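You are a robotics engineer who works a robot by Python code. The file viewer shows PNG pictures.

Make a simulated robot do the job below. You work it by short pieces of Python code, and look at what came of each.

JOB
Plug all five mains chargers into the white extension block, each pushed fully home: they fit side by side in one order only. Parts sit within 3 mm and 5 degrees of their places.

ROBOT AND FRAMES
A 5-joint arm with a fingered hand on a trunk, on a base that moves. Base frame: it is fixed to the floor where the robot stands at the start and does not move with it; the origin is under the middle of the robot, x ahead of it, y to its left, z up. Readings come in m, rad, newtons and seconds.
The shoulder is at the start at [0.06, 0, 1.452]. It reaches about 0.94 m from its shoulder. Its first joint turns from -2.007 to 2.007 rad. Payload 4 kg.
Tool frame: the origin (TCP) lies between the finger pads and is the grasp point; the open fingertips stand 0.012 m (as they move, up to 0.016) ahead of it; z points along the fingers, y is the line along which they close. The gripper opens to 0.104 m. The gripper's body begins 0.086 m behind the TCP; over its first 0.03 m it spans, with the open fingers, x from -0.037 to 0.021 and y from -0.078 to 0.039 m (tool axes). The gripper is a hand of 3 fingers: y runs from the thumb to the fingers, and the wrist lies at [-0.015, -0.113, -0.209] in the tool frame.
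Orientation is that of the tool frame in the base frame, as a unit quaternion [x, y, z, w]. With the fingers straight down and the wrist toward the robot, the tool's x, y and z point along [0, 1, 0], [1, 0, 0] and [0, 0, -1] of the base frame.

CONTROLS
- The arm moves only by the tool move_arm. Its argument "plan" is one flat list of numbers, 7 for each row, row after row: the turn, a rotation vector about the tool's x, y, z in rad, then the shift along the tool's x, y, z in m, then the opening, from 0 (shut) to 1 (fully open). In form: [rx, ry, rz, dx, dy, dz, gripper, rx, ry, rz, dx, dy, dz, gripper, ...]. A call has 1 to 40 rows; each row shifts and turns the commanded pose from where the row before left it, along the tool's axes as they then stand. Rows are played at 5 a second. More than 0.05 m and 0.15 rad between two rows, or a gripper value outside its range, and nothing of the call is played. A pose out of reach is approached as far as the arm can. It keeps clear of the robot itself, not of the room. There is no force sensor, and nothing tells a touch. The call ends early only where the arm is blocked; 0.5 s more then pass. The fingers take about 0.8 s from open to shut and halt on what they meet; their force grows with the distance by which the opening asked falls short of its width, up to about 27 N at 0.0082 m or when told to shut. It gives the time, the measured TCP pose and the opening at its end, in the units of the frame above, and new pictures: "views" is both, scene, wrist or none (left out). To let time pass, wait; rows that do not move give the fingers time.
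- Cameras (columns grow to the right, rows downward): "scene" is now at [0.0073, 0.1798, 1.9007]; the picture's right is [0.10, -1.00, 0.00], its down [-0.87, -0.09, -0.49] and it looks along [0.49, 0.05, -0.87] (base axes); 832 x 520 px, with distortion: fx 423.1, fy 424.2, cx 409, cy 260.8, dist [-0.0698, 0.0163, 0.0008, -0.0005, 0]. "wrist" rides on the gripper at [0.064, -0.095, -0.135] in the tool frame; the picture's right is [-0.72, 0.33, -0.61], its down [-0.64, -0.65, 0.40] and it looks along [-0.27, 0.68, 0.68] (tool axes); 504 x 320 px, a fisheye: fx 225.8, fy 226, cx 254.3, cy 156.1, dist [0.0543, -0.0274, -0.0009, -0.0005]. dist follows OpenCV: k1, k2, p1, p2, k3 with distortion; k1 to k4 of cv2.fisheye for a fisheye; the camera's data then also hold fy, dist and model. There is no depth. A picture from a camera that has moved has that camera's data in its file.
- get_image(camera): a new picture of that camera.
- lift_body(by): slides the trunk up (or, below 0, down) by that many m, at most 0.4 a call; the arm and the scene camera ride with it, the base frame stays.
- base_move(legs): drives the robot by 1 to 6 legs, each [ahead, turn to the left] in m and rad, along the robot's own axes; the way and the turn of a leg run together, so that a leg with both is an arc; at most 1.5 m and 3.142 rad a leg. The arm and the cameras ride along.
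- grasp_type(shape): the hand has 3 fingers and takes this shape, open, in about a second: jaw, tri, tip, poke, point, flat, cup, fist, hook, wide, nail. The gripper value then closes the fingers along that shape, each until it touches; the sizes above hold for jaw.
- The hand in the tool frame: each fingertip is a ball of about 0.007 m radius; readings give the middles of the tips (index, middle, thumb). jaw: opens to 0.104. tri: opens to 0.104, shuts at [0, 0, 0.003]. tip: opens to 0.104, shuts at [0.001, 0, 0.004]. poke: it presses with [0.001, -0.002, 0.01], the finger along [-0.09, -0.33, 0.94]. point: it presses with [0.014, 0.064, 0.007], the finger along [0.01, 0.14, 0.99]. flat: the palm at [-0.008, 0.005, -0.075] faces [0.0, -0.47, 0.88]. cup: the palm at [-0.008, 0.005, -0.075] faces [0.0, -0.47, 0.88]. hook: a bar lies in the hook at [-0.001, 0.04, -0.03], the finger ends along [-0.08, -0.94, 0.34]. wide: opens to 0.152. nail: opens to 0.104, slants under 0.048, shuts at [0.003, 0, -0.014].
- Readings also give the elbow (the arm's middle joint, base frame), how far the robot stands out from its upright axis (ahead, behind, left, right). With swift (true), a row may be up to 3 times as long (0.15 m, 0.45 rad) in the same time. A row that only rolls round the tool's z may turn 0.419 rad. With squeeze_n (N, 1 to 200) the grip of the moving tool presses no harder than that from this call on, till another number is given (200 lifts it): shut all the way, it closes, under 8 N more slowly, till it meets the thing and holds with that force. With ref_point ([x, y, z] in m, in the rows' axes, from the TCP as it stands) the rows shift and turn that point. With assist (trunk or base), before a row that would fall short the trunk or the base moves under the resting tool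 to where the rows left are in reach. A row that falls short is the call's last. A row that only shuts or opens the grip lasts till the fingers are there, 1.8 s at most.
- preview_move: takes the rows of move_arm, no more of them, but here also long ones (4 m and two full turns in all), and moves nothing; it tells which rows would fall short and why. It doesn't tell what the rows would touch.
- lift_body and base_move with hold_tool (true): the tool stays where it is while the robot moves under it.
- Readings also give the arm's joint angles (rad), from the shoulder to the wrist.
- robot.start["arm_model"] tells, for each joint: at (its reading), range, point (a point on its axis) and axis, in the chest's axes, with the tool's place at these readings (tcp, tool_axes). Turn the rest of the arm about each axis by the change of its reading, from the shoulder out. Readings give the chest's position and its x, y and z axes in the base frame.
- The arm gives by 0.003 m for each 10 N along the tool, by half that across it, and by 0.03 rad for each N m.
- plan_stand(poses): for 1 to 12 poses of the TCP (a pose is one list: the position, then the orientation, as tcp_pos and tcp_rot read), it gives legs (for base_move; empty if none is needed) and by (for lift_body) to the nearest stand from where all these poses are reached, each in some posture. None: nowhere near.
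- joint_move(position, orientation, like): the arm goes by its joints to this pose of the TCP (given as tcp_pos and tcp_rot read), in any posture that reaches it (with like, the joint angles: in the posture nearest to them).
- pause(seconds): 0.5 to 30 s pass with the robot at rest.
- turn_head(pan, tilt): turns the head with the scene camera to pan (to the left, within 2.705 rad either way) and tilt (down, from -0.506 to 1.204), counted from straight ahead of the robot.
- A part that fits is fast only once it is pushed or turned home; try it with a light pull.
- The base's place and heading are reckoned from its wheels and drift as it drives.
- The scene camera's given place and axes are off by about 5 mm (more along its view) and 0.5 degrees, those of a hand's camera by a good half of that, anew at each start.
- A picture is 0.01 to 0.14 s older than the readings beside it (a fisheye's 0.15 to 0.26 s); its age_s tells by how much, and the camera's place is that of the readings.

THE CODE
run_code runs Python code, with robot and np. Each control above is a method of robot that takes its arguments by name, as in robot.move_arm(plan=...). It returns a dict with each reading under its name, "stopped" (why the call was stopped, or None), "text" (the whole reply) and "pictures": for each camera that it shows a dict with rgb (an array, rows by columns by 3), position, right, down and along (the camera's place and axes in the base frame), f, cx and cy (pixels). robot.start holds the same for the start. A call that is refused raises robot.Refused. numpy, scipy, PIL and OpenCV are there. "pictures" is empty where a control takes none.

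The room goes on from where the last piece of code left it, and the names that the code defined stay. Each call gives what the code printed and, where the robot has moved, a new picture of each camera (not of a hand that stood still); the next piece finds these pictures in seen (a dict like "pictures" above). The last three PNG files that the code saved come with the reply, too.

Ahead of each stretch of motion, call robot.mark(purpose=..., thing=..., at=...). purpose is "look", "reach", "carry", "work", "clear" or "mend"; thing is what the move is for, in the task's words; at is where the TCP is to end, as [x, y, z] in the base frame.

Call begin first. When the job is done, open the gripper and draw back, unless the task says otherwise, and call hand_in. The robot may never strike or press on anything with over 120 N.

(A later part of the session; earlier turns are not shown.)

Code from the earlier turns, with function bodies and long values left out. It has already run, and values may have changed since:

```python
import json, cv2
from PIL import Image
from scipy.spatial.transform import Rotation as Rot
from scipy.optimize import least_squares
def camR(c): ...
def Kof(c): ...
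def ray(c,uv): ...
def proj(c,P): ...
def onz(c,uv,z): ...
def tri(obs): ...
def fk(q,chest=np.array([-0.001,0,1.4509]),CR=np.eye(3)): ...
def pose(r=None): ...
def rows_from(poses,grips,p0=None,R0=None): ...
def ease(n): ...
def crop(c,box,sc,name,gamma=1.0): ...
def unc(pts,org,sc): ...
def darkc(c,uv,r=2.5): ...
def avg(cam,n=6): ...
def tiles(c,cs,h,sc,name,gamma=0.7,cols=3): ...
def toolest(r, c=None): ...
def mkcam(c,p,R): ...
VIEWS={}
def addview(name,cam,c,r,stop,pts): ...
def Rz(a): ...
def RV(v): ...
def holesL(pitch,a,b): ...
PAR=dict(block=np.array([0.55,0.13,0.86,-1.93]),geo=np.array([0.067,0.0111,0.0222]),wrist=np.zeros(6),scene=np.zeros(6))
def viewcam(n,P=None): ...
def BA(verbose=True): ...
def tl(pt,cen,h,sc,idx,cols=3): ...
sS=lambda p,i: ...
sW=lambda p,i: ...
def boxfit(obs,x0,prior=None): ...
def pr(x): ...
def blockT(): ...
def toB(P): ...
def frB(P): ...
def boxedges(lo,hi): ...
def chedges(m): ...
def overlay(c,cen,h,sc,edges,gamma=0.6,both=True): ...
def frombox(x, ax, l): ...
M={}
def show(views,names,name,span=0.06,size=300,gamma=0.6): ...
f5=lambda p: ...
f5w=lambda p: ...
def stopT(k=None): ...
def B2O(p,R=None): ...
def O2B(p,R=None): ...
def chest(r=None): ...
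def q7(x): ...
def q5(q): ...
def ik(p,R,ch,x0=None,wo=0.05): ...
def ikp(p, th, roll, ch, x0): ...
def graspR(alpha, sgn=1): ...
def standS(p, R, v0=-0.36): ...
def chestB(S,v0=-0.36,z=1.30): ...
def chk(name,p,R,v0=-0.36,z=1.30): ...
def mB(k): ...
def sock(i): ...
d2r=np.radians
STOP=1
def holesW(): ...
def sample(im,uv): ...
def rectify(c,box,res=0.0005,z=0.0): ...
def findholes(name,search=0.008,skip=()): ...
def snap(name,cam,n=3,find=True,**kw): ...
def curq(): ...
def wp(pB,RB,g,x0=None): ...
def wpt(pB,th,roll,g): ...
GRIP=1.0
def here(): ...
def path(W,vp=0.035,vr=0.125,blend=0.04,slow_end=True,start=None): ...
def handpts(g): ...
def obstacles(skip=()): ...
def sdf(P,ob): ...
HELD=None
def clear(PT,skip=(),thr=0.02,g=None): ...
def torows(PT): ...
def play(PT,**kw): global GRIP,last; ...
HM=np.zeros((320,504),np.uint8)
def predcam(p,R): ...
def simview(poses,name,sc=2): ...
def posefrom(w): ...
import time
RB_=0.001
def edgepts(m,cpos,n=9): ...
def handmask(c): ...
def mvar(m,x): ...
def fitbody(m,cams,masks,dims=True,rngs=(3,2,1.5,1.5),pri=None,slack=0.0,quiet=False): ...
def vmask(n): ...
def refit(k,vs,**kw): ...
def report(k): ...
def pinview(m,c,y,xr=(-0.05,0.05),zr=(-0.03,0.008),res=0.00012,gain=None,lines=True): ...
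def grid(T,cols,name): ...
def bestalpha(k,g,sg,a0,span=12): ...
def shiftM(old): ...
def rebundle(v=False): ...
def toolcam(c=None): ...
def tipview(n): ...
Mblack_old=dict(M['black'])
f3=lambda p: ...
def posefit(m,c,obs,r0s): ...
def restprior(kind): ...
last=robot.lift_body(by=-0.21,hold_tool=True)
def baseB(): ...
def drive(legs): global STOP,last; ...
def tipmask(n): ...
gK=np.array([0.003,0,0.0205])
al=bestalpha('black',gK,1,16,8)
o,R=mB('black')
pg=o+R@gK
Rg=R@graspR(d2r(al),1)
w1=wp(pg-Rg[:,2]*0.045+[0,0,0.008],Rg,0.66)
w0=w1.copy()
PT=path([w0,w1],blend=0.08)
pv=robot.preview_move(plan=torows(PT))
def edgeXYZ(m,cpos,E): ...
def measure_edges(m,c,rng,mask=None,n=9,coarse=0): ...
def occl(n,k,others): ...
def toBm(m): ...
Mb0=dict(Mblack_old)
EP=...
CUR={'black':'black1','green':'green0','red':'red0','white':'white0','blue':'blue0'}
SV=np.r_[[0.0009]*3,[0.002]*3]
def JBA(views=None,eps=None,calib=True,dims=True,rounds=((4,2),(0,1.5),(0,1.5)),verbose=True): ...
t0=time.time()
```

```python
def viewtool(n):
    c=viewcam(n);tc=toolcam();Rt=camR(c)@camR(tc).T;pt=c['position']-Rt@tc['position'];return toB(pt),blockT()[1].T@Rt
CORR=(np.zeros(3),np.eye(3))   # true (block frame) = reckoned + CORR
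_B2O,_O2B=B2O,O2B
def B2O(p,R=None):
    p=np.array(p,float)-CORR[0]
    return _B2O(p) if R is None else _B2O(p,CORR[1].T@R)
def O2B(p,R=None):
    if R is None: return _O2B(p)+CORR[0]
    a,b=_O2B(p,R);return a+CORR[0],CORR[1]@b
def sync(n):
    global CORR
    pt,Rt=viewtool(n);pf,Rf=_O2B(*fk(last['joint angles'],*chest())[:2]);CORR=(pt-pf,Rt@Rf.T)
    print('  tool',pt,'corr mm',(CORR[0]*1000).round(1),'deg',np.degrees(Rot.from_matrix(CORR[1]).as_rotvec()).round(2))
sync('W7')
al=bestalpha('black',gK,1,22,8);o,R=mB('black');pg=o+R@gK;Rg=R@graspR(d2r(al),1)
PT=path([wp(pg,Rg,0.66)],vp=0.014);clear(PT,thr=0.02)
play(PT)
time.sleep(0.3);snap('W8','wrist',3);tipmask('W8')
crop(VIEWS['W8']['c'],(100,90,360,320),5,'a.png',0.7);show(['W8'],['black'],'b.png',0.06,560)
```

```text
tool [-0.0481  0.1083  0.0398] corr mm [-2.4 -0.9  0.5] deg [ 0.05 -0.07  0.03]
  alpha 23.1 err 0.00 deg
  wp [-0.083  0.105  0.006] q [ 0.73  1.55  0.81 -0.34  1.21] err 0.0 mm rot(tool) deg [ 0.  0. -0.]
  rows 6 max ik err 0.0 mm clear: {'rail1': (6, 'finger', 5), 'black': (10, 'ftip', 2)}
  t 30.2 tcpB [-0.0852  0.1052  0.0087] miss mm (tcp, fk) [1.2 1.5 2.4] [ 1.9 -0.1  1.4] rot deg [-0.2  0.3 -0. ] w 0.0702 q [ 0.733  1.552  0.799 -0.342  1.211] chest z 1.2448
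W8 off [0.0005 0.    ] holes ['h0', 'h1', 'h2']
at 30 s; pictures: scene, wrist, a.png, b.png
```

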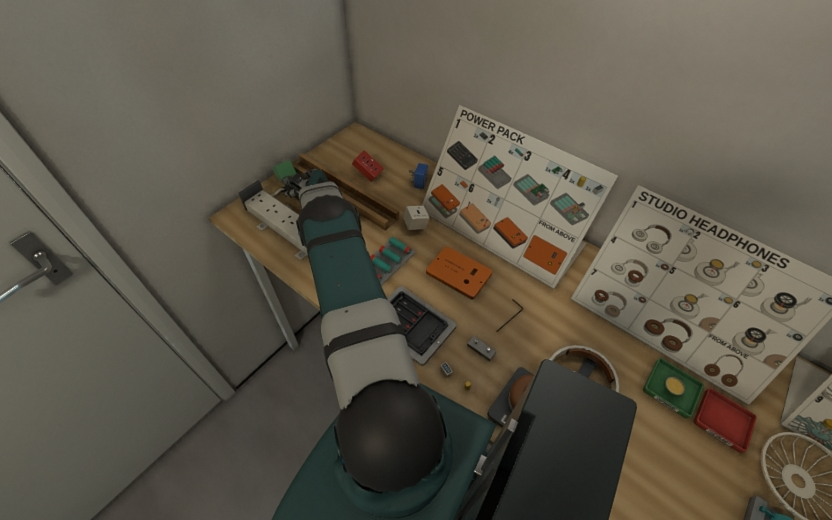

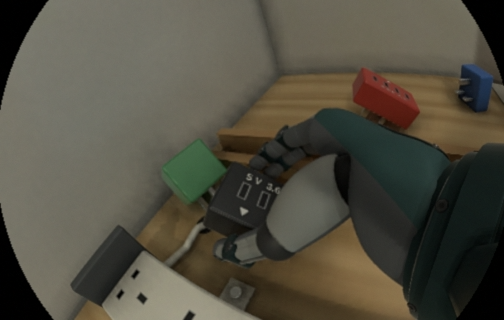

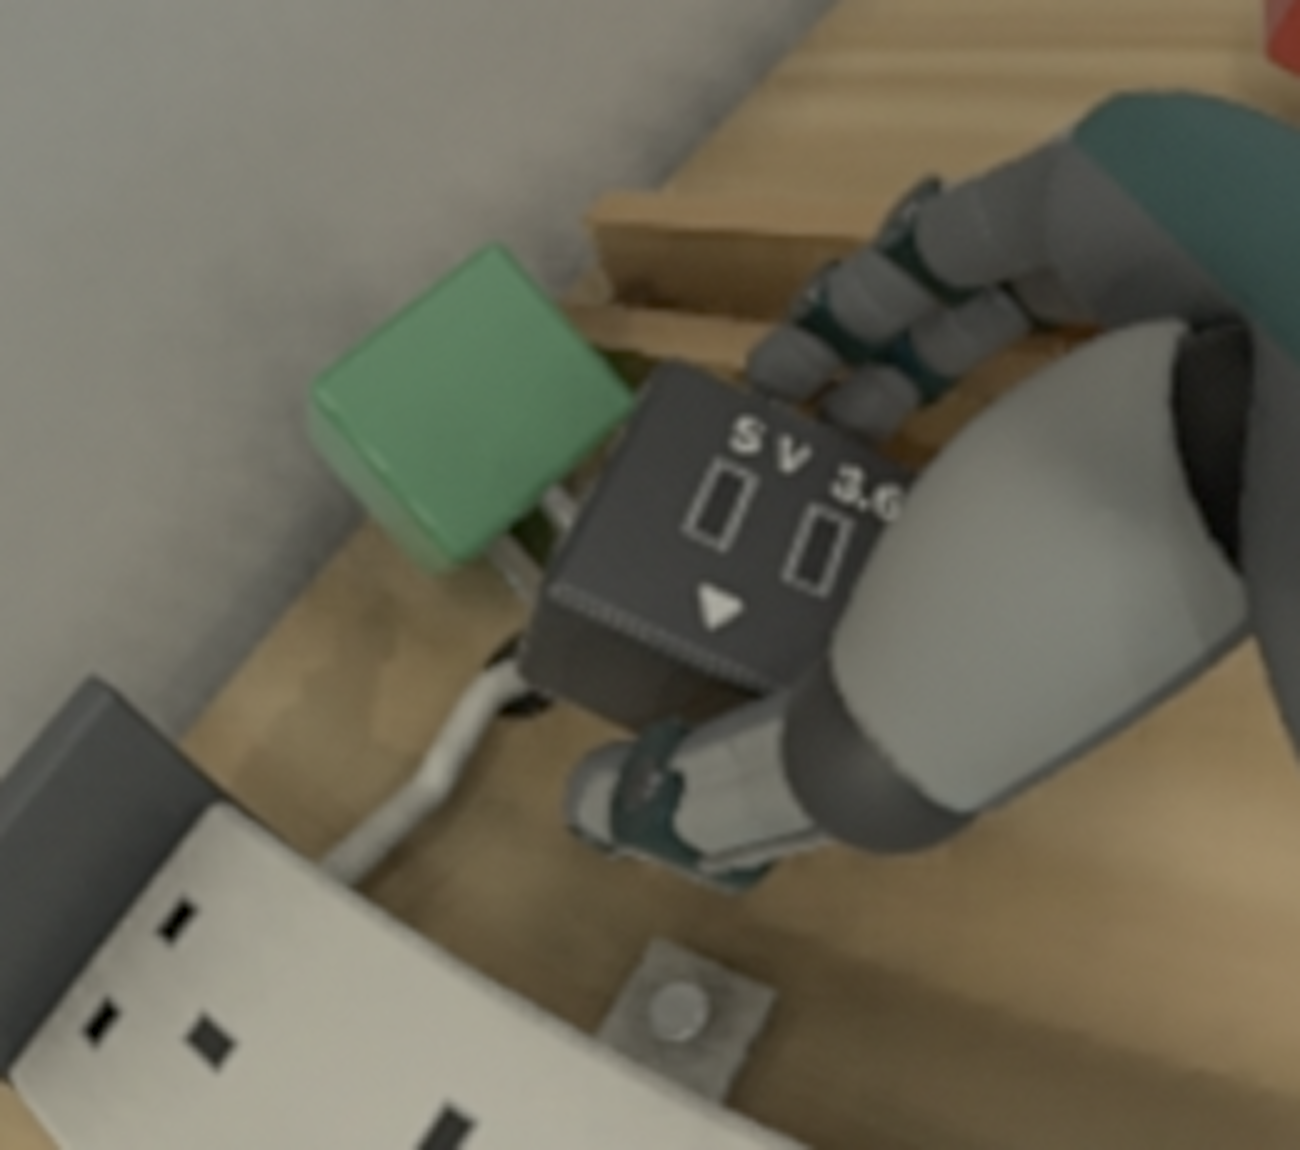

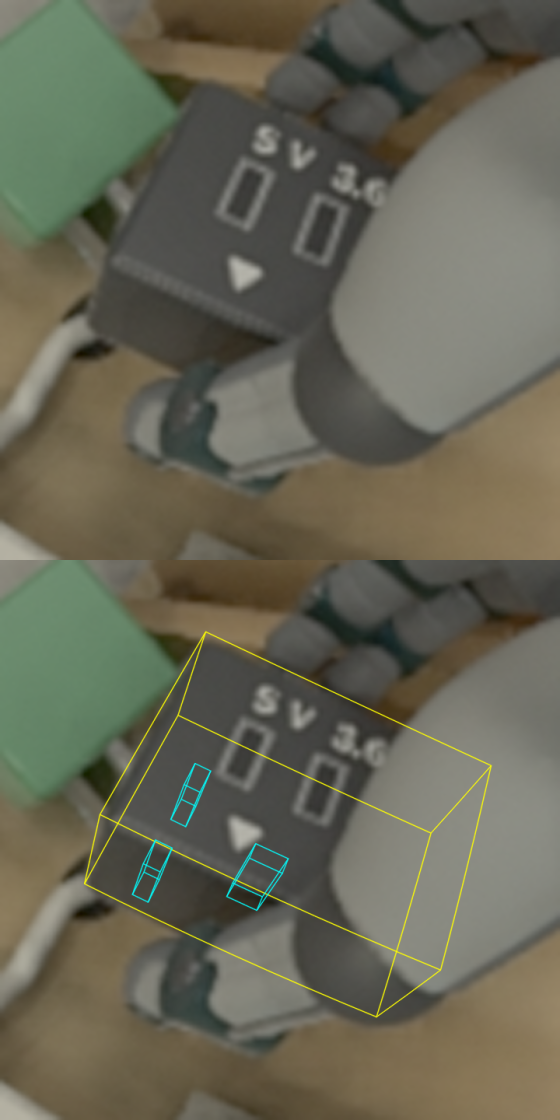

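```python
def grip(g,**kw):
    global last,GRIP
    last=robot.move_arm(plan=[0,0,0,0,0,0,float(g)],**kw);GRIP=g;print('  grip',last['gripper_width'],last['fingertips'],last['stopped'])
EP['black1']['v'].append('W8');EP['green0']['v'].append('W8');EP['red0']['v'].append('W8');EP['blue0']['v'].append('W8')
JBA(views=['W8'],eps=[],calib=False,dims=False,verbose=False) if False else None
grip(0.0)
def sethold(k):
    global HELD
    p,R=O2B(*fk(last['joint angles'],*chest())[:2]);o,Rm=mB(k);HELD=dict(k=k,o=R.T@(o-p),R=R.T@Rm);CUR[k]=None
sethold('black')
robot.mark(purpose="carry",thing="black charger",at=list(B2O(sock(1)+gK)))
h=here();w0=h.copy();w0[:3]=B2O(O2B(h[:3])+[0.008,0,0.035]);w1=h.copy();w1[:3]=B2O([0.02,0.07,0.115]);w1[3]=2.3;w1[4]=0.62
PT=path([w0,w1],vp=0.03,blend=0.03);clear(PT);play(PT)
time.sleep(0.3);snap('W9','wrist',4);print(last['fingertips'])
crop(VIEWS['W9']['c'],(100,90,360,320),5,'a.png',0.7)
```

```text
grip 0.0438 [[0.0065, 0.0255, 0.0034], [-0.0109, 0.0274, 0.0037], [-0.0004, -0.0339, 0.0031]] None
  rows 8 max ik err 0.0 mm clear: {'table': (13, 'pin', 0)}
  t 33.7 tcpB [0.0203 0.069  0.1156] miss mm (tcp, fk) [-1.   0.   0.6] [ 0.3 -0.7  1.2] rot deg [-0.1  0.2  0.2] w 0.0381 q [ 0.761  0.949  1.464 -0.115  0.623] chest z 1.2448
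W9 off [ 0.0045 -0.001 ] holes ['h0', 'h1', 'h2', 'h3', 'h4', 'h5', 'h6', 'h7', 'h8', 'h9']
[[0.005, 0.0261, 0.0034], [-0.0109, 0.0274, 0.0037], [0.001, -0.0322, 0.0033]]
at 34 s; pictures: scene, wrist, a.png
```

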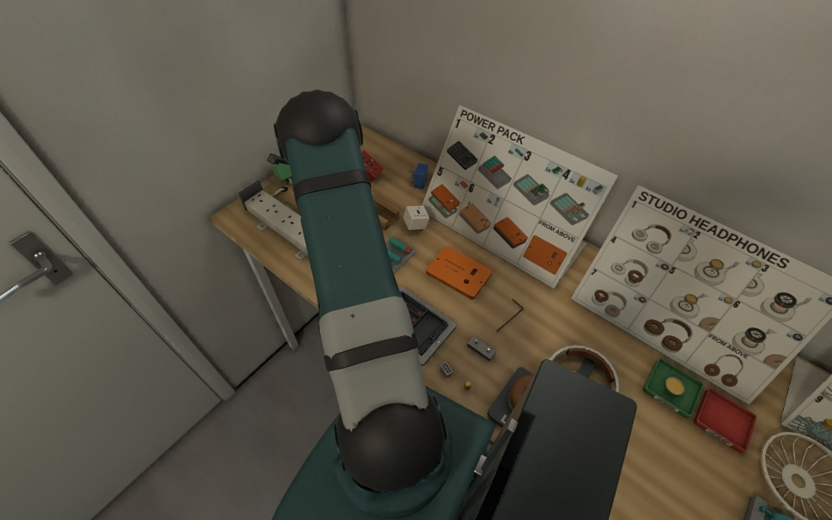

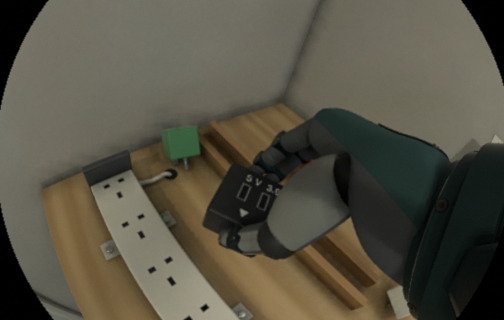

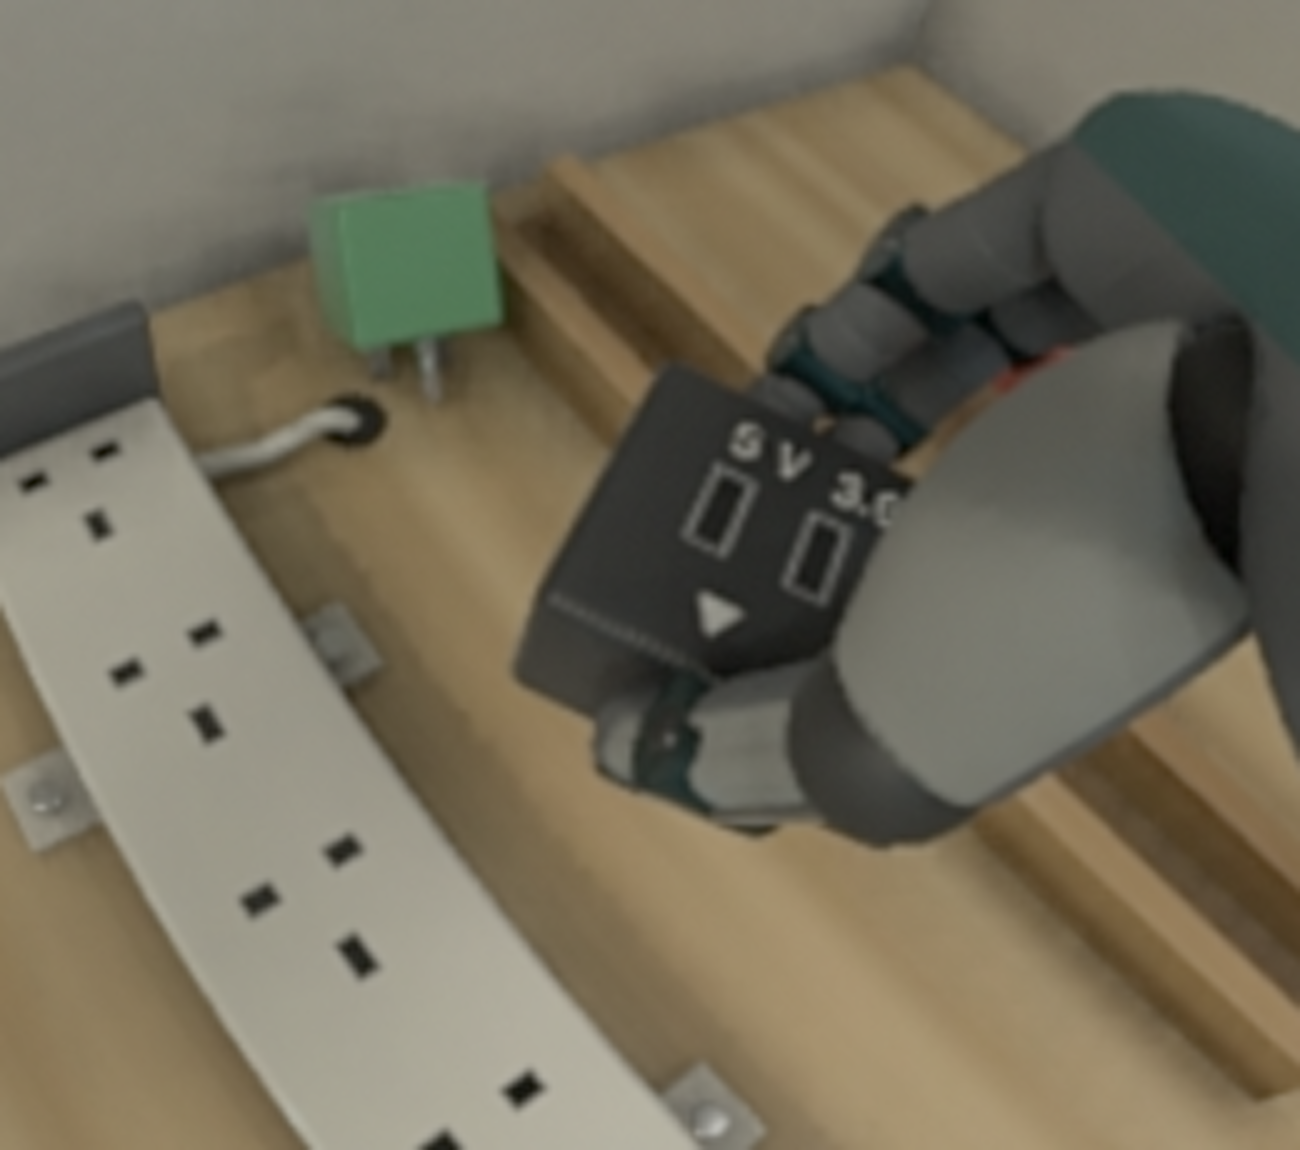

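```python
EP['green0']['v'].append('W9');tipmask('W9')
mk=VIEWS['W9']['mask'];cv2.fillPoly(mk,[np.array([(200,228),(232,158),(290,185),(260,250)])],1)
JBA(verbose=True)
def epm(e):
    m=dict(M[EP[e]['k']]);m['o']=frB(EP[e]['x'][:3]);m['R']=blockT()[1]@RV(EP[e]['x'][3:]);return m
def topview(m,c,res=0.0002,marks=True,pad=0.006):
    xs=np.arange(-m['l']-pad,m['r']+pad,res);ys=np.arange(m['w']/2+pad,-m['w']/2-pad,-res);X,Y=np.meshgrid(xs,ys)
    uv=proj(c,np.stack([X.ravel(),Y.ravel(),np.full(X.size,m['h'])],1)@m['R'].T+m['o']).reshape(X.shape+(2,)).astype(np.float32)
    im=(np.clip(cv2.remap(c['rgb'].astype(np.float32),uv[...,0],uv[...,1],cv2.INTER_CUBIC)/255,0,1)**0.6*255).astype(np.uint8)
    f=lambda x,y:(int((x-xs[0])/res),int((ys[0]-y)/res))
    if marks:
        xc=(m['r']-m['l'])/2
        for x in(-m['l'],xc,m['r']):
            for y in(-m['w']/2,0,m['w']/2): cv2.drawMarker(im,f(x,y),(255,255,0),cv2.MARKER_CROSS,24,1)
    return im
grid([topview(epm('black0'),viewcam(n),0.00017) for n in('W1','W3')]+[topview(epm('black1'),viewcam(n),0.00017) for n in('W4','W5','W6','W7','W8')],4,'a.png')
```

```text
s_2 [-0.001   0.0034  0.005 ] +- [0.0009 0.0013 0.0017]
block [ 0.5283  0.1225  0.8863 -1.9333] +- [0.0013 0.0011 0.0012 0.0021]
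geo [0.0658 0.0111 0.0221] +- [0.0001 0.     0.0001]
wrist [ 0.0001 -0.001  -0.0014 -0.002   0.0007  0.0012] +- [0.0008 0.0009 0.0011 0.0015 0.0014 0.0012]
scene [ 0.0031  0.0012  0.0045 -0.0062  0.0024 -0.0004] +- [0.0017 0.0019 0.002  0.0019 0.0017 0.0018]
d_black L,w,h [66.9 48.7 32.1] +- [0.19 0.23 0.29]
d_blue L,w,h [55.6 48.3 28.7] +- [0.26 0.34 0.21]
d_green L,w,h [55.1 48.6 44.5] +- [0.69 0.21 0.18]
d_red L,w,h [79.3 48.9 29.7] +- [0.26 0.47 0.27]
d_white L,w,h [49.1 48.4 40.7] +- [0.44 0.26 0.28]
W4 v [ 1.   0.  -0.8  0.3  1.9  0.4] med res 0.26 [('black1', 75), ('green0', 63)]
W5 v [ 0.3 -0.1 -0.8 -0.7  0.5  0.2] med res 0.23 [('black1', 78), ('green0', 81)]
S3 v [ 0.   0.2  0.2 -0.1  0.   0.8] med res 0.23 [('white0', 79), ('blue0', 63)]
W6 v [-0.5 -2.4  1.2  2.  -1.3  2.4] med res 0.3 [('black1', 76), ('red0', 63), ('blue0', 63)]
S4 v [ 0.1  0.4  0.2  0.5 -0.2  1.4] med res 0.36 [('black1', 62)]
W7 v [-1.   0.1  0.8 -2.3  0.4  0.3] med res 0.32 [('black1', 31), ('green0', 54), ('blue0', 76)]
W8 v [ 0.5 -0.3  0.3 -1.4  1.7  0.3] med res 0.36 [('black1', 24), ('green0', 63), ('red0', 80), ('blue0', 80)]
W9 v [ 0.9  2.1 -0.7  2.7 -1.3 -3.9] med res 0.28 [('green0', 63)]
black  o [-0.0977  0.1021 -0.0098] l,r 22.0 44.9 Y az 9.4 tilt X -34.4 Y -0.1 zmin body -35.3 pins [-19.3 -19.3 -37.1]
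blue  o [ 0.1402  0.3649 -0.0094] l,r 27.0 28.6 Y az -157.2 tilt X 89.2 Y -0.6 zmin body -36.6 pins [-22.8 -22.5  -2.5]
green  o [-0.1532  0.1206 -0.0138] l,r 34.0 21.1 Y az -14.0 tilt X 37.9 Y -0.4 zmin body -34.8 pins [-35.9 -35.8 -27.4]
red  o [-0.0038  0.2974 -0.0128] l,r 43.0 36.3 Y az -171.9 tilt X 31.4 Y -0.7 zmin body -35.5 pins [-34.9 -34.7 -28.5]
white  o [ 0.2549  0.2172 -0.0135] l,r 22.0 27.1 Y az -122.3 tilt X 12.6 Y -0.4 zmin body -18.5 pins [-33.7 -33.6 -34.1]
at 34 s; pictures: a.png
```

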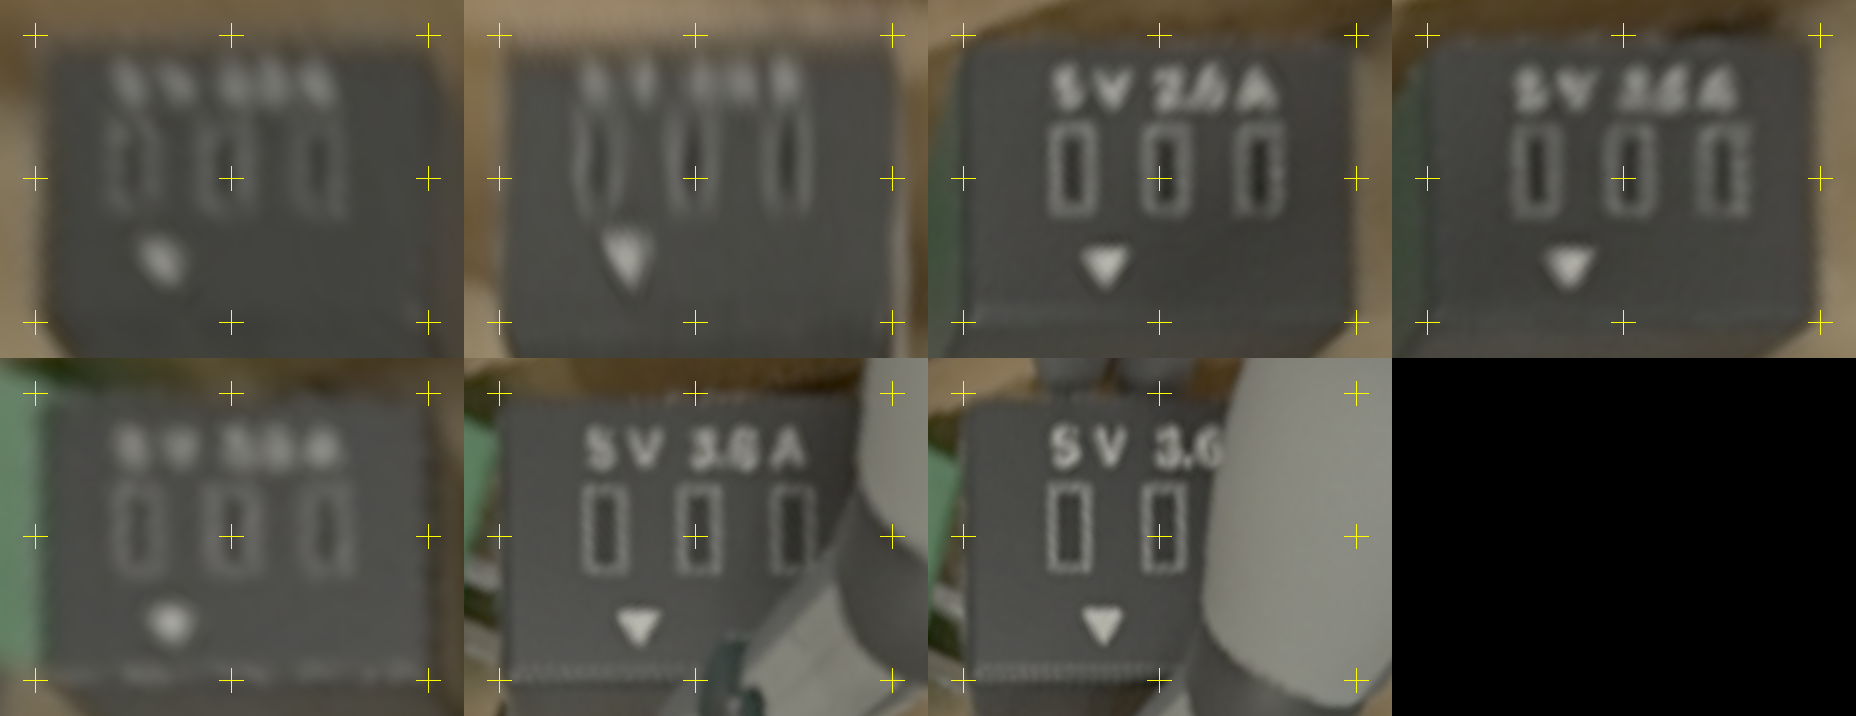

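```python
def padto(T):
    H=max(t.shape[0] for t in T);W=max(t.shape[1] for t in T);return [np.pad(t,((0,H-t.shape[0]),(0,W-t.shape[1]),(0,0))) for t in T]
grid(padto([topview(epm('red0'),viewcam(n)) for n in('S1','W6','W8')]+[topview(epm('white0'),viewcam(n)) for n in('S1','S2','S3')]+[topview(epm('green0'),viewcam(n)) for n in('S1','S2')]+[topview(epm('blue0'),viewcam(n)) for n in('S4',)]),3,'a.png')
grid([pinview(epm('red0'),viewcam('W8'),y) for y in(0.0143,0.002)]+[pinview(epm('green0'),viewcam('W9'),y) for y in(-0.0143,-0.002)],2,'b.png')
show(['W8'],['red','blue','green'],'c.png',0.06,560)
```

```text
at 34 s; pictures: a.png, b.png, c.png
```

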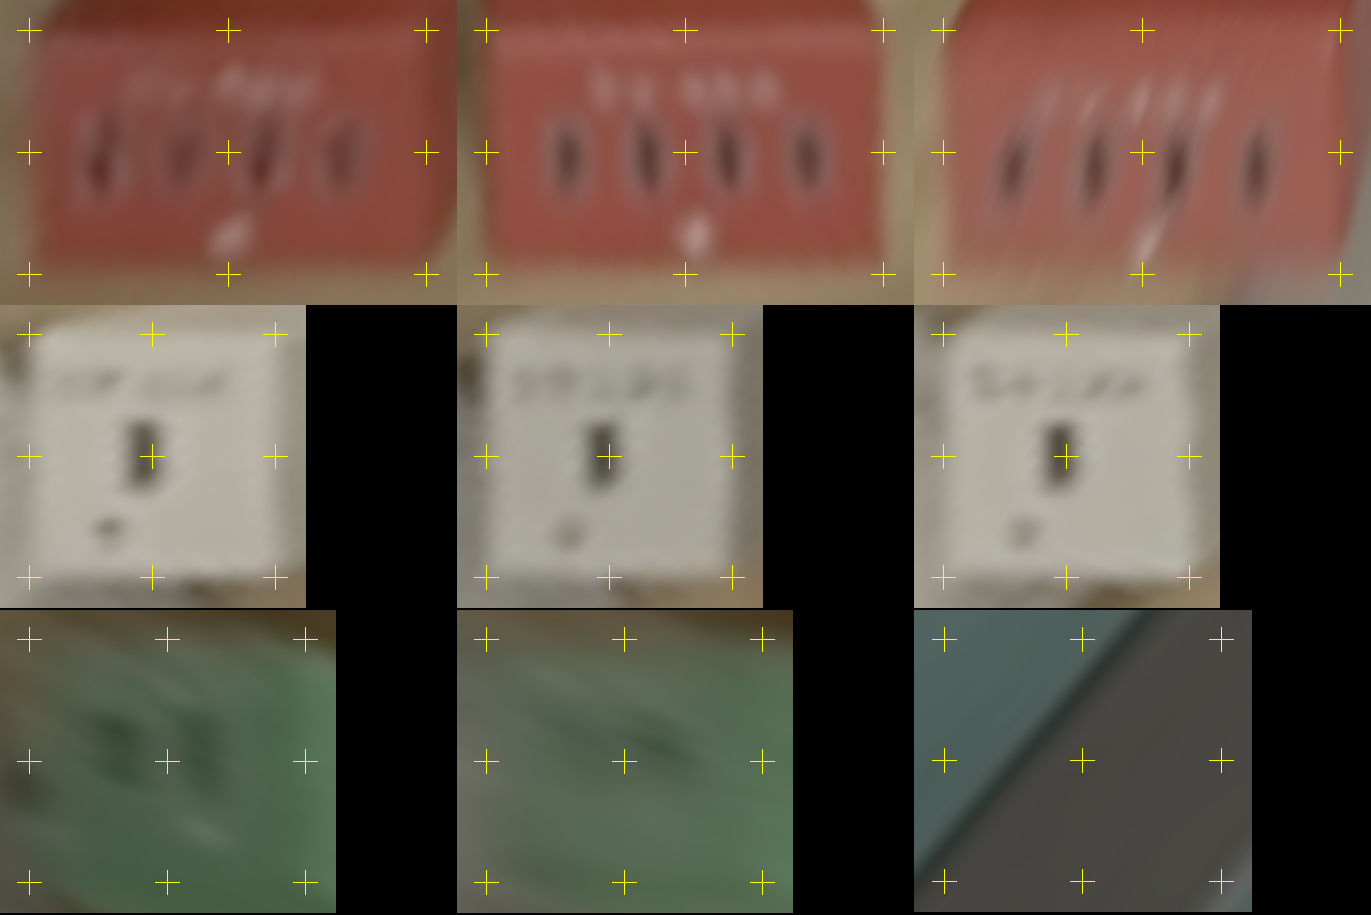

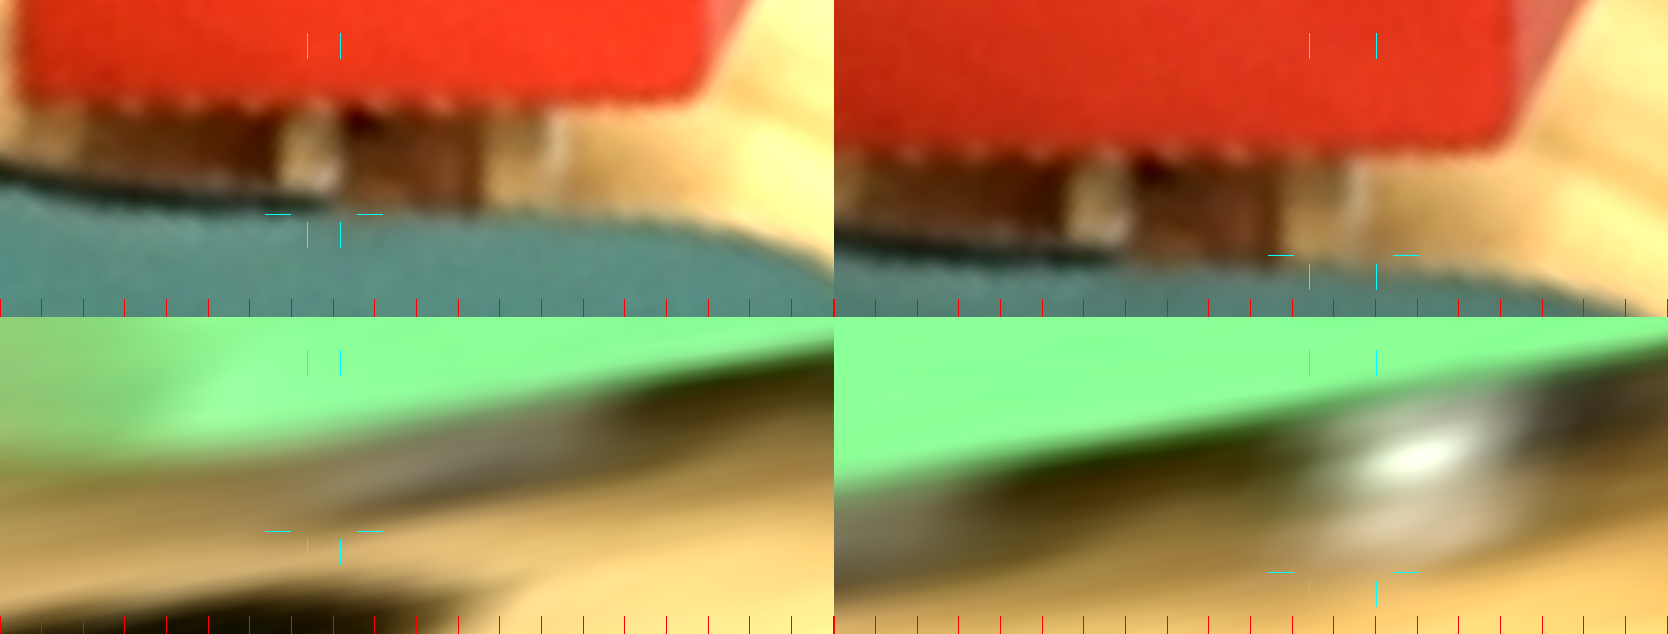

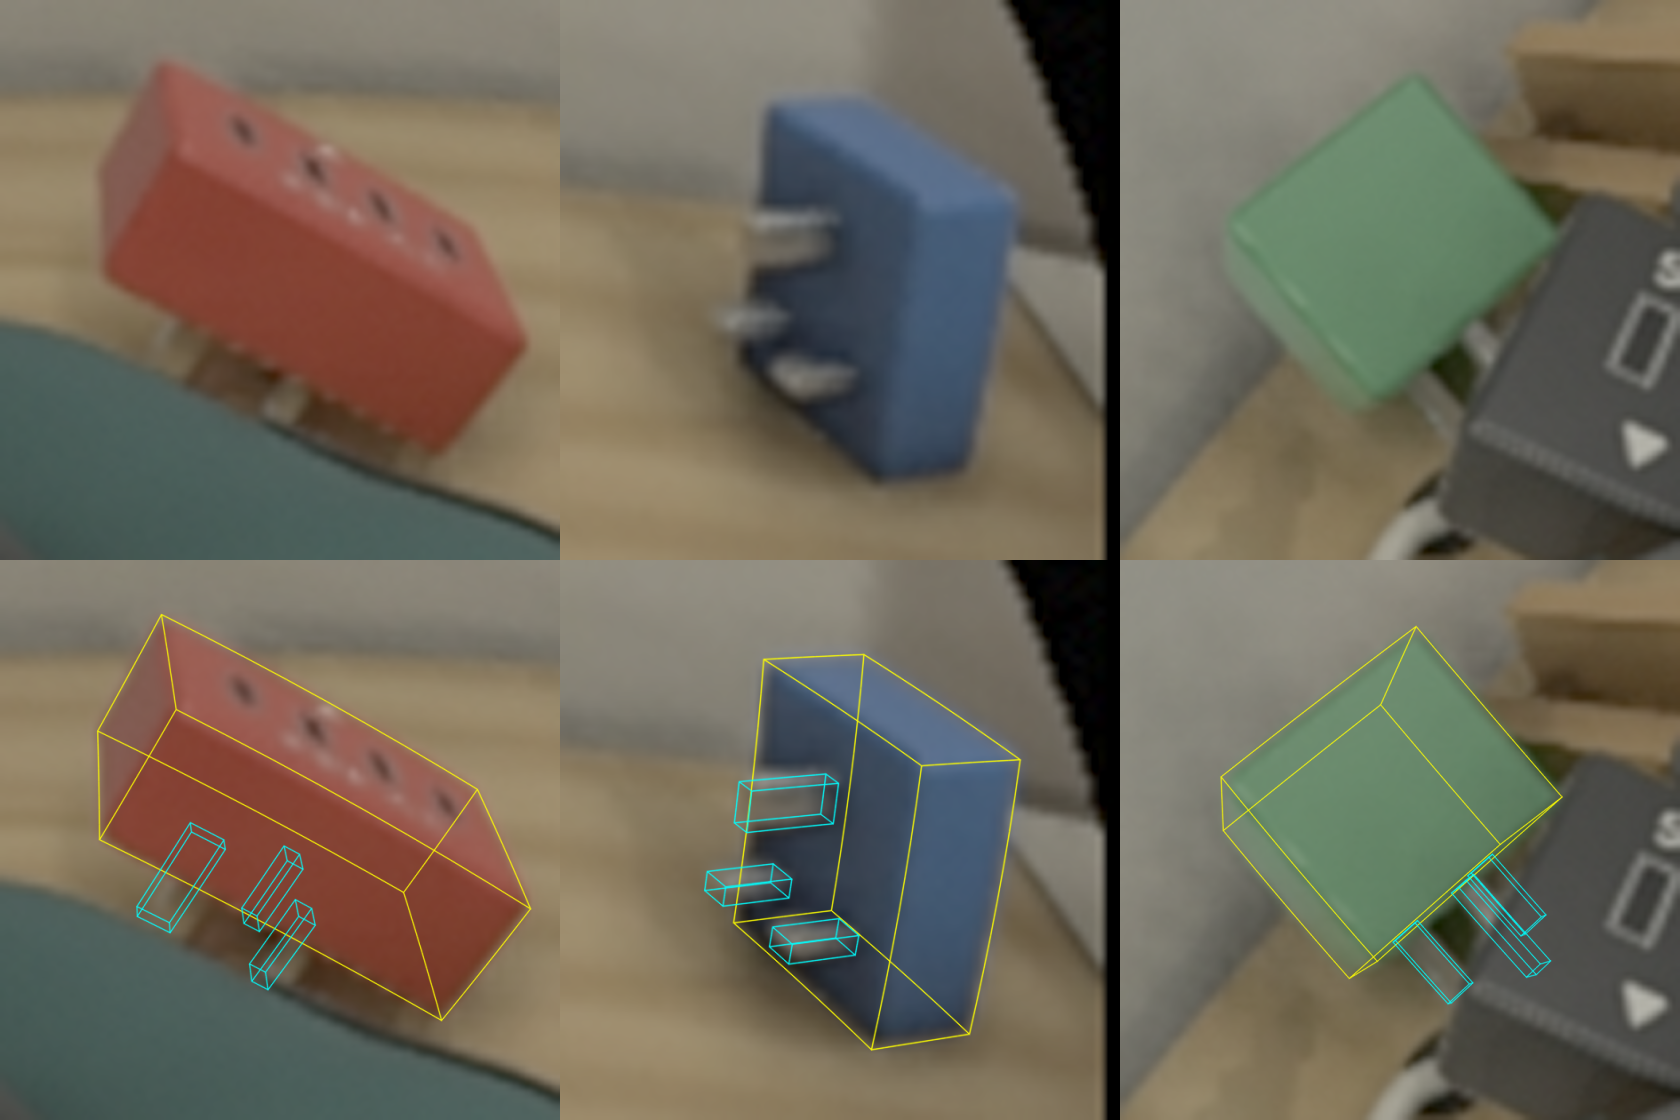

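```python
NP_={'black':3,'red':4,'white':1,'green':2,'blue':2};SGN={'black':1,'red':1,'white':-1,'green':1,'blue':1}
MK=dict(pitch=0.0158,yp=0.0005,yt=-0.0155,dz=0.0005)
def markXYZ(k,m,mk=None):
    mk=mk or MK;xc=(m['r']-m['l'])/2;z=m['h']+mk['dz'];D={'t':np.array([0,mk['yt'],z])}
    for i in range(NP_[k]): D['p%d'%i]=np.array([xc+(i-(NP_[k]-1)/2)*mk['pitch'],mk['yp'],z])
    return D
def findmarks(k,m,c,mask=None,srch=0.0035,dbg=None):
    res=0.00015;out={};cl=m['R'].T@(c['position']-m['o']-m['R'][:,2]*m['h']);dist=np.linalg.norm(cl)
    if cl[2]/dist<0.33: return out
    px=dist/c['f']
    if px/(cl[2]/dist)>0.0024: return out
    for name,p in markXYZ(k,m).items():
        hx,hy=(0.0065,0.006) if name=='t' else (0.0062,0.0092)
        xs=np.arange(-hx-srch,hx+srch+1e-9,res);ys=np.arange(-hy-srch,hy+srch+1e-9,res);X,Y=np.meshgrid(xs,ys)
        uv=proj(c,(np.stack([X.ravel(),Y.ravel(),0*X.ravel()],1)+p)@m['R'].T+m['o']).reshape(X.shape+(2,)).astype(np.float32)
        n=int(round(srch/res));inner=uv[n:-n,n:-n];H,W=c['rgb'].shape[:2]
        if inner.min()<1 or inner[...,0].max()>W-2 or inner[...,1].max()>H-2: continue
        g=cv2.remap(c['rgb'].astype(np.float32).mean(2),uv[...,0],uv[...,1],cv2.INTER_CUBIC);Xi,Yi=X[n:-n,n:-n],Y[n:-n,n:-n]
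        mm=np.ones(Xi.shape,np.float32) if mask is None else (cv2.remap(mask,inner[...,0].copy(),inner[...,1].copy(),cv2.INTER_NEAREST)==0).astype(np.float32)
        if mm.mean()<0.8: continue
        if name=='t': T=SGN[k]*((Yi<0.0022)&(abs(Xi)<(Yi+0.0044)*0.0039/0.0066)).astype(np.float32)
        else:
            o_=(abs(Xi)<0.0038)&(abs(Yi)<0.0076);i_=(abs(Xi)<0.0026)&(abs(Yi)<0.0064);a,b={'black':(1,-0.2),'white':(-0.15,-1)}.get(k,(0.6,-0.8))
            T=(a*(o_&~i_)+b*i_).astype(np.float32)
        T=cv2.GaussianBlur(T,(0,0),0.75*px/res)
        S=cv2.matchTemplate(g,T,cv2.TM_CCOEFF_NORMED,mask=mm);S=np.nan_to_num(S,nan=0,posinf=0,neginf=0);j,i=np.unravel_index(S.argmax(),S.shape)
        if not(0<i<S.shape[1]-1 and 0<j<S.shape[0]-1) or S[j,i]<0.6: continue
        di=0.5*(S[j,i-1]-S[j,i+1])/(S[j,i-1]-2*S[j,i]+S[j,i+1]);dj=0.5*(S[j-1,i]-S[j+1,i])/(S[j-1,i]-2*S[j,i]+S[j+1,i])
        d=np.array([(i+di-n)*res,(j+dj-n)*res,0]);out[name]=proj(c,m['o']+m['R']@(p+d))
        if dbg is not None: dbg.append((name,(d[:2]*1000).round(2).tolist(),round(float(S[j,i]),2)))
    return out
def setl(k,l,L=None):
    m=M[k];L=L or m['l']+m['r'];d=(l-L/2)-(m['l']-m['r'])/2
    for e in EP.values():
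        if e['k']==k: e['x'][:3]+=RV(e['x'][3:])[:,0]*d
    m['o']=m['o']+m['R'][:,0]*d;m['l']=l;m['r']=L-l
setl('black',0.0229);setl('red',0.0414);setl('white',0.0178);setl('green',0.036);setl('blue',0.029)
for e in EP:
    for n in EP[e]['v']:
        D=[];findmarks(EP[e]['k'],epm(e),viewcam(n),vmask(n),dbg=D)
        if D: print(e,n,D)
```

```text
black1 W4 [('t', [1.0, 0.92], 0.99), ('p0', [0.74, 0.77], 0.88), ('p1', [0.73, 0.77], 0.86), ('p2', [0.72, 0.67], 0.83)]
black1 W5 [('t', [1.05, 0.76], 0.99), ('p0', [0.72, 0.72], 0.88), ('p1', [0.73, 0.78], 0.89), ('p2', [0.65, 0.52], 0.83)]
black1 W7 [('t', [0.7, 0.57], 0.99), ('p0', [0.33, 0.44], 0.9), ('p1', [0.45, 0.44], 0.91)]
black1 W8 [('t', [0.76, 0.86], 0.99), ('p0', [0.37, 0.74], 0.89)]
at 34 s; pictures: none, as the robot has not moved
```

```python
PAR['mk']=np.array([0.0158,0.0008,-0.0152,0.0005]);PAR['wd']=np.array([0.0485,0.0015])
def MKof(P): return dict(zip(('pitch','yp','yt','dz'),P['mk']))
def JBA(views=None,eps=None,calib=True,dims=True,rounds=((4,2),(0,1.5),(0,1.5)),verbose=True,stops=True):
    global RB_,MK
    views=views or list(VIEWS);eps=list(EP) if eps is None else eps
    for n in views: PAR.setdefault('v_'+n,np.zeros(6))
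    ks=sorted({EP[e]['k'] for e in eps})
    for coarse,rng in rounds:
        X={'v_'+n:PAR['v_'+n] for n in views}
        for n in views:
            st=VIEWS[n]['stop']
            if st>0 and stops: X['s_%d'%st]=PAR.setdefault('s_%d'%st,np.zeros(3))
        if calib: X.update({k:PAR[k] for k in('block','geo','wrist','scene','mk','wd')})
        for e in eps: X['e_'+e]=EP[e]['x']
        if dims:
            for k in ks: X['d_'+k]=np.array([M[k]['l'],M[k]['r'],M[k]['h']])
        def model(P,e):
            k=EP[e]['k'];x=P.get('e_'+e,EP[e]['x']);Rb=Rz(P['block'][3]);m=dict(M[k]);m['o']=P['block'][:3]+Rb@x[:3];m['R']=Rb@RV(x[3:]);m['w']=P['wd'][0]
            if 'd_'+k in P: m['l'],m['r'],m['h']=P['d_'+k]
            return m
        OB={n:[] for n in views};RB_=PAR['wd'][1];MK=MKof(PAR)
        for e in EP:
            for n in EP[e]['v']:
                if n in views:
                    m=model(PAR,e);c=viewcam(n);ob=measure_edges(m,c,rng,vmask(n),coarse=coarse);mk=findmarks(EP[e]['k'],m,c,vmask(n))
                    if len(ob[0])>4: OB[n].append((e,ob,mk))
        keys=list(X);off=np.r_[0,np.cumsum([len(X[k]) for k in keys])];sl={k:slice(off[i],off[i+1]) for i,k in enumerate(keys)}
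        def un(x): return {**PAR,**{k:x[sl[k]] for k in keys}}
        def vres(P,n):
            global RB_
            RB_=P['wd'][1];V=VIEWS[n];c=viewcam(n,P);o=[np.zeros(0)];hk=[k for k in V['pts'] if k[0]=='h']
            if hk:
                H=holesL(*P['geo'])[[int(k[1:]) for k in hk]]@Rz(P['block'][3]).T+P['block'][:3]
                o.append(((proj(c,H)-np.array([V['pts'][k] for k in hk]))/0.1).ravel())
            for e,(E,tg,N,w),mk in OB[n]:
                m=model(P,e);o.append(((proj(c,edgeXYZ(m,c['position'],E)[0])-tg)*N).sum(1)*w/0.5)
                if mk:
                    D=markXYZ(EP[e]['k'],m,MKof(P));o.append(((proj(c,np.array([D[a] for a in mk])@m['R'].T+m['o'])-np.array(list(mk.values())))/0.1).ravel())
            return np.concatenate(o)
        def pres(P):
            o=[P['v_'+n]/SV for n in views]+[P['wrist']/np.r_[[0.003]*3,[0.005]*3],P['scene']/np.r_[0.005,0.005,0.008,[0.009]*3],(P['geo'][1:]-[0.0111,0.0222])/0.0002]
            o+=[P[k]/np.array([0.05,0.05,0.1]) for k in keys if k[:2]=='s_']
            o+=[(P['e_'+e]-EP[e]['x'])/np.r_[[0.02]*3,[0.2]*3] for e in eps]
            o+=[np.array([RV(P['e_'+e][3:])[2,1]/0.006]) for e in eps]
            o+=[(P['mk']-[0.016,0,-0.015,0.0003])/[0.002,0.003,0.003,0.0007],(P['wd']-[0.048,0.0015])/[0.002,0.0007]]
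            if dims: o+=[np.array([((P['d_'+k][1]-P['d_'+k][0])-(M[k]['r']-M[k]['l']))/0.004]) for k in ks]
            return np.concatenate(o)
        dep={n:{'v_'+n,'s_%d'%VIEWS[n]['stop'],'block','geo','mk','wd',VIEWS[n]['cam']}|{'e_'+o[0] for o in OB[n]}|{'d_'+EP[o[0]]['k'] for o in OB[n]} for n in views}
        x=np.concatenate([X[k] for k in keys])
        for it in range(4):
            P=un(x);r0={n:vres(P,n) for n in views};p0=pres(P);J={n:np.zeros((len(r0[n]),len(x))) for n in views};Jp=np.zeros((len(p0),len(x)))
            for k in keys:
                for j in range(sl[k].start,sl[k].stop):
                    y=x.copy();y[j]+=1e-6;Q=un(y);Jp[:,j]=(pres(Q)-p0)/1e-6
                    for n in views:
                        if k in dep[n]: J[n][:,j]=(vres(Q,n)-r0[n])/1e-6
            r=np.concatenate([r0[n] for n in views]);Jv=np.vstack([J[n] for n in views]);dx=np.zeros(len(x))
            for i_ in range(6):
                w=1/(1+((r+Jv@dx)/(1.5 if it or i_>2 else (30,8,3)[i_]))**2)
                A=Jv.T@(Jv*w[:,None])+Jp.T@Jp;dx=-np.linalg.solve(A+1e-3*np.eye(len(x)),Jv.T@(w*r)+Jp.T@p0)
            x=x+dx
            if abs(dx).max()<1e-4: break
        P=un(x)
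        for k in keys:
            if k[:2]=='e_': EP[k[2:]]['x']=P[k].copy()
            elif k[:2]=='d_': M[k[2:]]['l'],M[k[2:]]['r'],M[k[2:]]['h']=P[k]
            else: PAR[k]=P[k].copy()
        RB_=PAR['wd'][1];MK=MKof(PAR)
        for m in M.values(): m['w']=PAR['wd'][0]
    for k,e in CUR.items():
        if e: M[k]['o']=frB(EP[e]['x'][:3]);M[k]['R']=blockT()[1]@RV(EP[e]['x'][3:])
    sd=np.sqrt(np.diag(np.linalg.inv(A+1e-3*np.eye(len(x)))))
    if verbose:
        for k in keys:
            if k[:2]=='d_': print(k,'l,r,h',np.round(P[k]*1000,1),'+-',(sd[sl[k]]*1000).round(2))
            elif k in('block','geo','wrist','scene','mk','wd','s_%d'%STOP): print(k,P[k],'+-',sd[sl[k]])
        for n in views[-6:]: print(n,'v',(P['v_'+n]*1000).round(1),'+-',(sd[sl['v_'+n]]*1000).round(1)[:3],'med res',np.median(abs(r0[n])).round(2) if len(r0[n]) else None,[(e,len(o[0]),list(mk)) for e,o,mk in OB[n]])
        for k in ks:
            if CUR[k]: print(k,end='');report(k)
JBA()
def inhand(n,rounds=((5,2),(0,1.5),(0,1.5)),mask=None,fig='a.png',sig=(0.004,0.06)):
    k=HELD['k'];c=toolcam(VIEWS[n]['c']);m=dict(M[k]);m['o']=HELD['o'].copy();m['R']=HELD['R'].copy();m0=dict(m)
    mask=heldmask(n) if mask is None else mask
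    for coarse,rng in rounds:
        E,tg,N,w=measure_edges(m,c,rng,mask,n=15,coarse=coarse);D=[];mk=findmarks(k,m,c,mask,dbg=D,srch=0.005 if coarse else 0.0035);MX=markXYZ(k,m)
        def res(x):
            d=mvar(m,np.r_[x,0,0,0]);o=[((proj(c,edgeXYZ(d,c['position'],E)[0])-tg)*N).sum(1)*w/0.5]
            if mk: o.append(((proj(c,np.array([MX[a] for a in mk])@d['R'].T+d['o'])-np.array(list(mk.values())))/0.1).ravel())
            o+=[(m0['R'].T@(d['o']-m0['o']))/sig[0],Rot.from_matrix(m0['R'].T@d['R']).as_rotvec()/sig[1]];return np.concatenate(o)
        so=least_squares(res,np.zeros(6),x_scale=[.001]*3+[.02]*3,loss='soft_l1' if coarse else 'cauchy',f_scale=1.5);m=mvar(m,np.r_[so.x,0,0,0])
    cov=np.linalg.inv(so.jac.T@so.jac);Jt=np.c_[np.eye(3),np.array([[0,-0.02,0],[0.02,0,0],[0,0,0]])]
    print('  inhand edges',len(E),'med',np.median(abs(so.fun[:len(E)])).round(2),'marks',D,'res',so.fun[len(E):-6].round(1))
    print('  change mm',(m0['R'].T@(m['o']-m0['o'])*1000).round(2),'deg',np.degrees(Rot.from_matrix(m0['R'].T@m['R']).as_rotvec()).round(2),'sd tip mm',(np.sqrt(np.diag(Jt@cov@Jt.T))*1000).round(2),'deg',np.degrees(np.sqrt(np.diag(cov))[3:]).round(2))
    if fig:
        cen=proj(c,m['o']+m['R']@[0,0,m['h']/2]);im=overlay(c,cen,60,8,chedges(m),0.6);u,v=int(round(cen[0])),int(round(cen[1]))
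        for t in list(tg)+list(mk.values()): cv2.circle(im,(int((t[0]-u+60.5)*8),int((t[1]-v+60.5)*8)+960),2,(255,0,0),-1)
        Image.fromarray(np.hstack([im[:960],im[960:]])).save(fig)
    return m
def heldmask(n):
    mk=np.zeros((320,504),np.uint8)
    cv2.fillPoly(mk,[(np.array([(585,735),(620,690),(680,665),(790,660),(822,630),(850,550),(910,470),(1000,385),(1170,310),(1300,300),(1300,900),(760,850),(600,800)])/5+[100,90]).astype(np.int32)],1)
    cv2.fillPoly(mk,[(np.array([(760,350),(900,190),(1130,80),(1300,120),(1300,300),(1000,385),(915,455),(830,395)])/5+[100,90]).astype(np.int32)],1)
    mk[:,355:]=1
    return mk
p8,R8=viewtool('W8');x=EP['black1']['x'];HELD['o']=R8.T@(x[:3]-p8);HELD['R']=R8.T@RV(x[3:])
m=inhand('W8',mask=vmask('W8'),fig='b.png')
m=inhand('W9')
```

```text
s_2 [-0.0011  0.0034  0.0048] +- [0.0009 0.0013 0.0017]
block [ 0.5283  0.1225  0.8862 -1.9333] +- [0.0013 0.0011 0.0012 0.0021]
geo [0.0658 0.0111 0.0221] +- [0.0001 0.     0.0001]
wrist [ 0.0001 -0.0009 -0.0012 -0.0024  0.0003  0.0011] +- [0.0008 0.0009 0.0011 0.0014 0.0014 0.0012]
scene [ 0.0031  0.0009  0.0044 -0.0066  0.0024 -0.0006] +- [0.0017 0.0019 0.002  0.0019 0.0017 0.0018]
mk [ 0.0158  0.0007 -0.0151  0.0009] +- [0.0001 0.0002 0.0002 0.0003]
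wd [0.049  0.0017] +- [0.0002 0.0003]
d_black l,r,h [23.4 43.9 32.6] +- [0.13 0.18 0.32]
d_blue l,r,h [29.2 26.8 28.9] +- [2.   2.   0.24]
d_green l,r,h [36.3 19.3 44.7] +- [2.02 2.02 0.2 ]
d_red l,r,h [41.6 38.  30.2] +- [2.   2.   0.32]
d_white l,r,h [18.1 31.5 41.1] +- [2.01 2.01 0.33]
S3 v [ 0.1  0.2  0.1 -0.1  0.1  0.9] +- [0.8 0.8 0.8] med res 0.21 [('white0', 79, []), ('blue0', 63, [])]
W6 v [-0.4 -2.4  1.2  2.  -1.4  2.5] +- [0.6 0.6 0.5] med res 0.27 [('black1', 74, []), ('red0', 63, []), ('blue0', 63, [])]
S4 v [ 0.1  0.4  0.2  0.5 -0.2  1.3] +- [0.8 0.8 0.9] med res 0.32 [('black1', 62, [])]
W7 v [-1.   0.1  0.9 -2.3  0.7  0.5] +- [0.5 0.6 0.5] med res 0.29 [('black1', 30, ['t', 'p0', 'p1']), ('green0', 54, []), ('blue0', 76, [])]
W8 v [ 0.4 -0.2  0.3 -1.7  1.7  0. ] +- [0.5 0.6 0.6] med res 0.33 [('black1', 24, ['t', 'p0']), ('green0', 63, []), ('red0', 80, []), ('blue0', 80, [])]
W9 v [ 0.9  2.1 -0.8  2.9 -1.6 -3.9] +- [0.5 0.6 0.5] med res 0.26 [('green0', 63, [])]
blue  o [ 0.14    0.3651 -0.0076] l,r 29.2 26.8 Y az -157.3 tilt X 89.4 Y -0.3 zmin body -36.9 pins [-20.9 -20.8  -0.7]
green  o [-0.1516  0.1201 -0.0128] l,r 36.3 19.3 Y az -14.2 tilt X 38.0 Y -0.2 zmin body -35.2 pins [-34.9 -34.8 -26.3]
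red  o [-0.0027  0.2974 -0.0141] l,r 41.6 38.0 Y az -172.1 tilt X 31.4 Y -0.4 zmin body -35.9 pins [-36.1 -36.  -29.8]
white  o [ 0.2569  0.2208 -0.0147] l,r 18.1 31.5 Y az -122.2 tilt X 12.8 Y -0.2 zmin body -18.8 pins [-34.9 -34.8 -35.3]
  inhand edges 41 med 0.58 marks [('t', [-0.04, -0.0], 0.99), ('p0', [0.03, 0.04], 0.89)] res [ 0.6  0.2 -0.6  0.3]
  change mm [-0.82  0.58 -1.06] deg [-0.08  1.42  0.42] sd tip mm [0.64 0.69 0.74] deg [0.5 0.7 0.4]
  inhand edges 46 med 0.23 marks [('t', [-0.0, -0.01], 0.99), ('p0', [-0.0, 0.09], 0.88), ('p1', [0.03, -0.01], 0.85)] res [ 0.1 -0.1 -0.4  0.9 -0.3 -0.3]
  change mm [-0.02 -2.12  0.88] deg [-0.7   0.51 -0.39] sd tip mm [0.39 0.55 0.41] deg [0.4  0.43 0.24]
at 34 s; pictures: b.png, a.png
```

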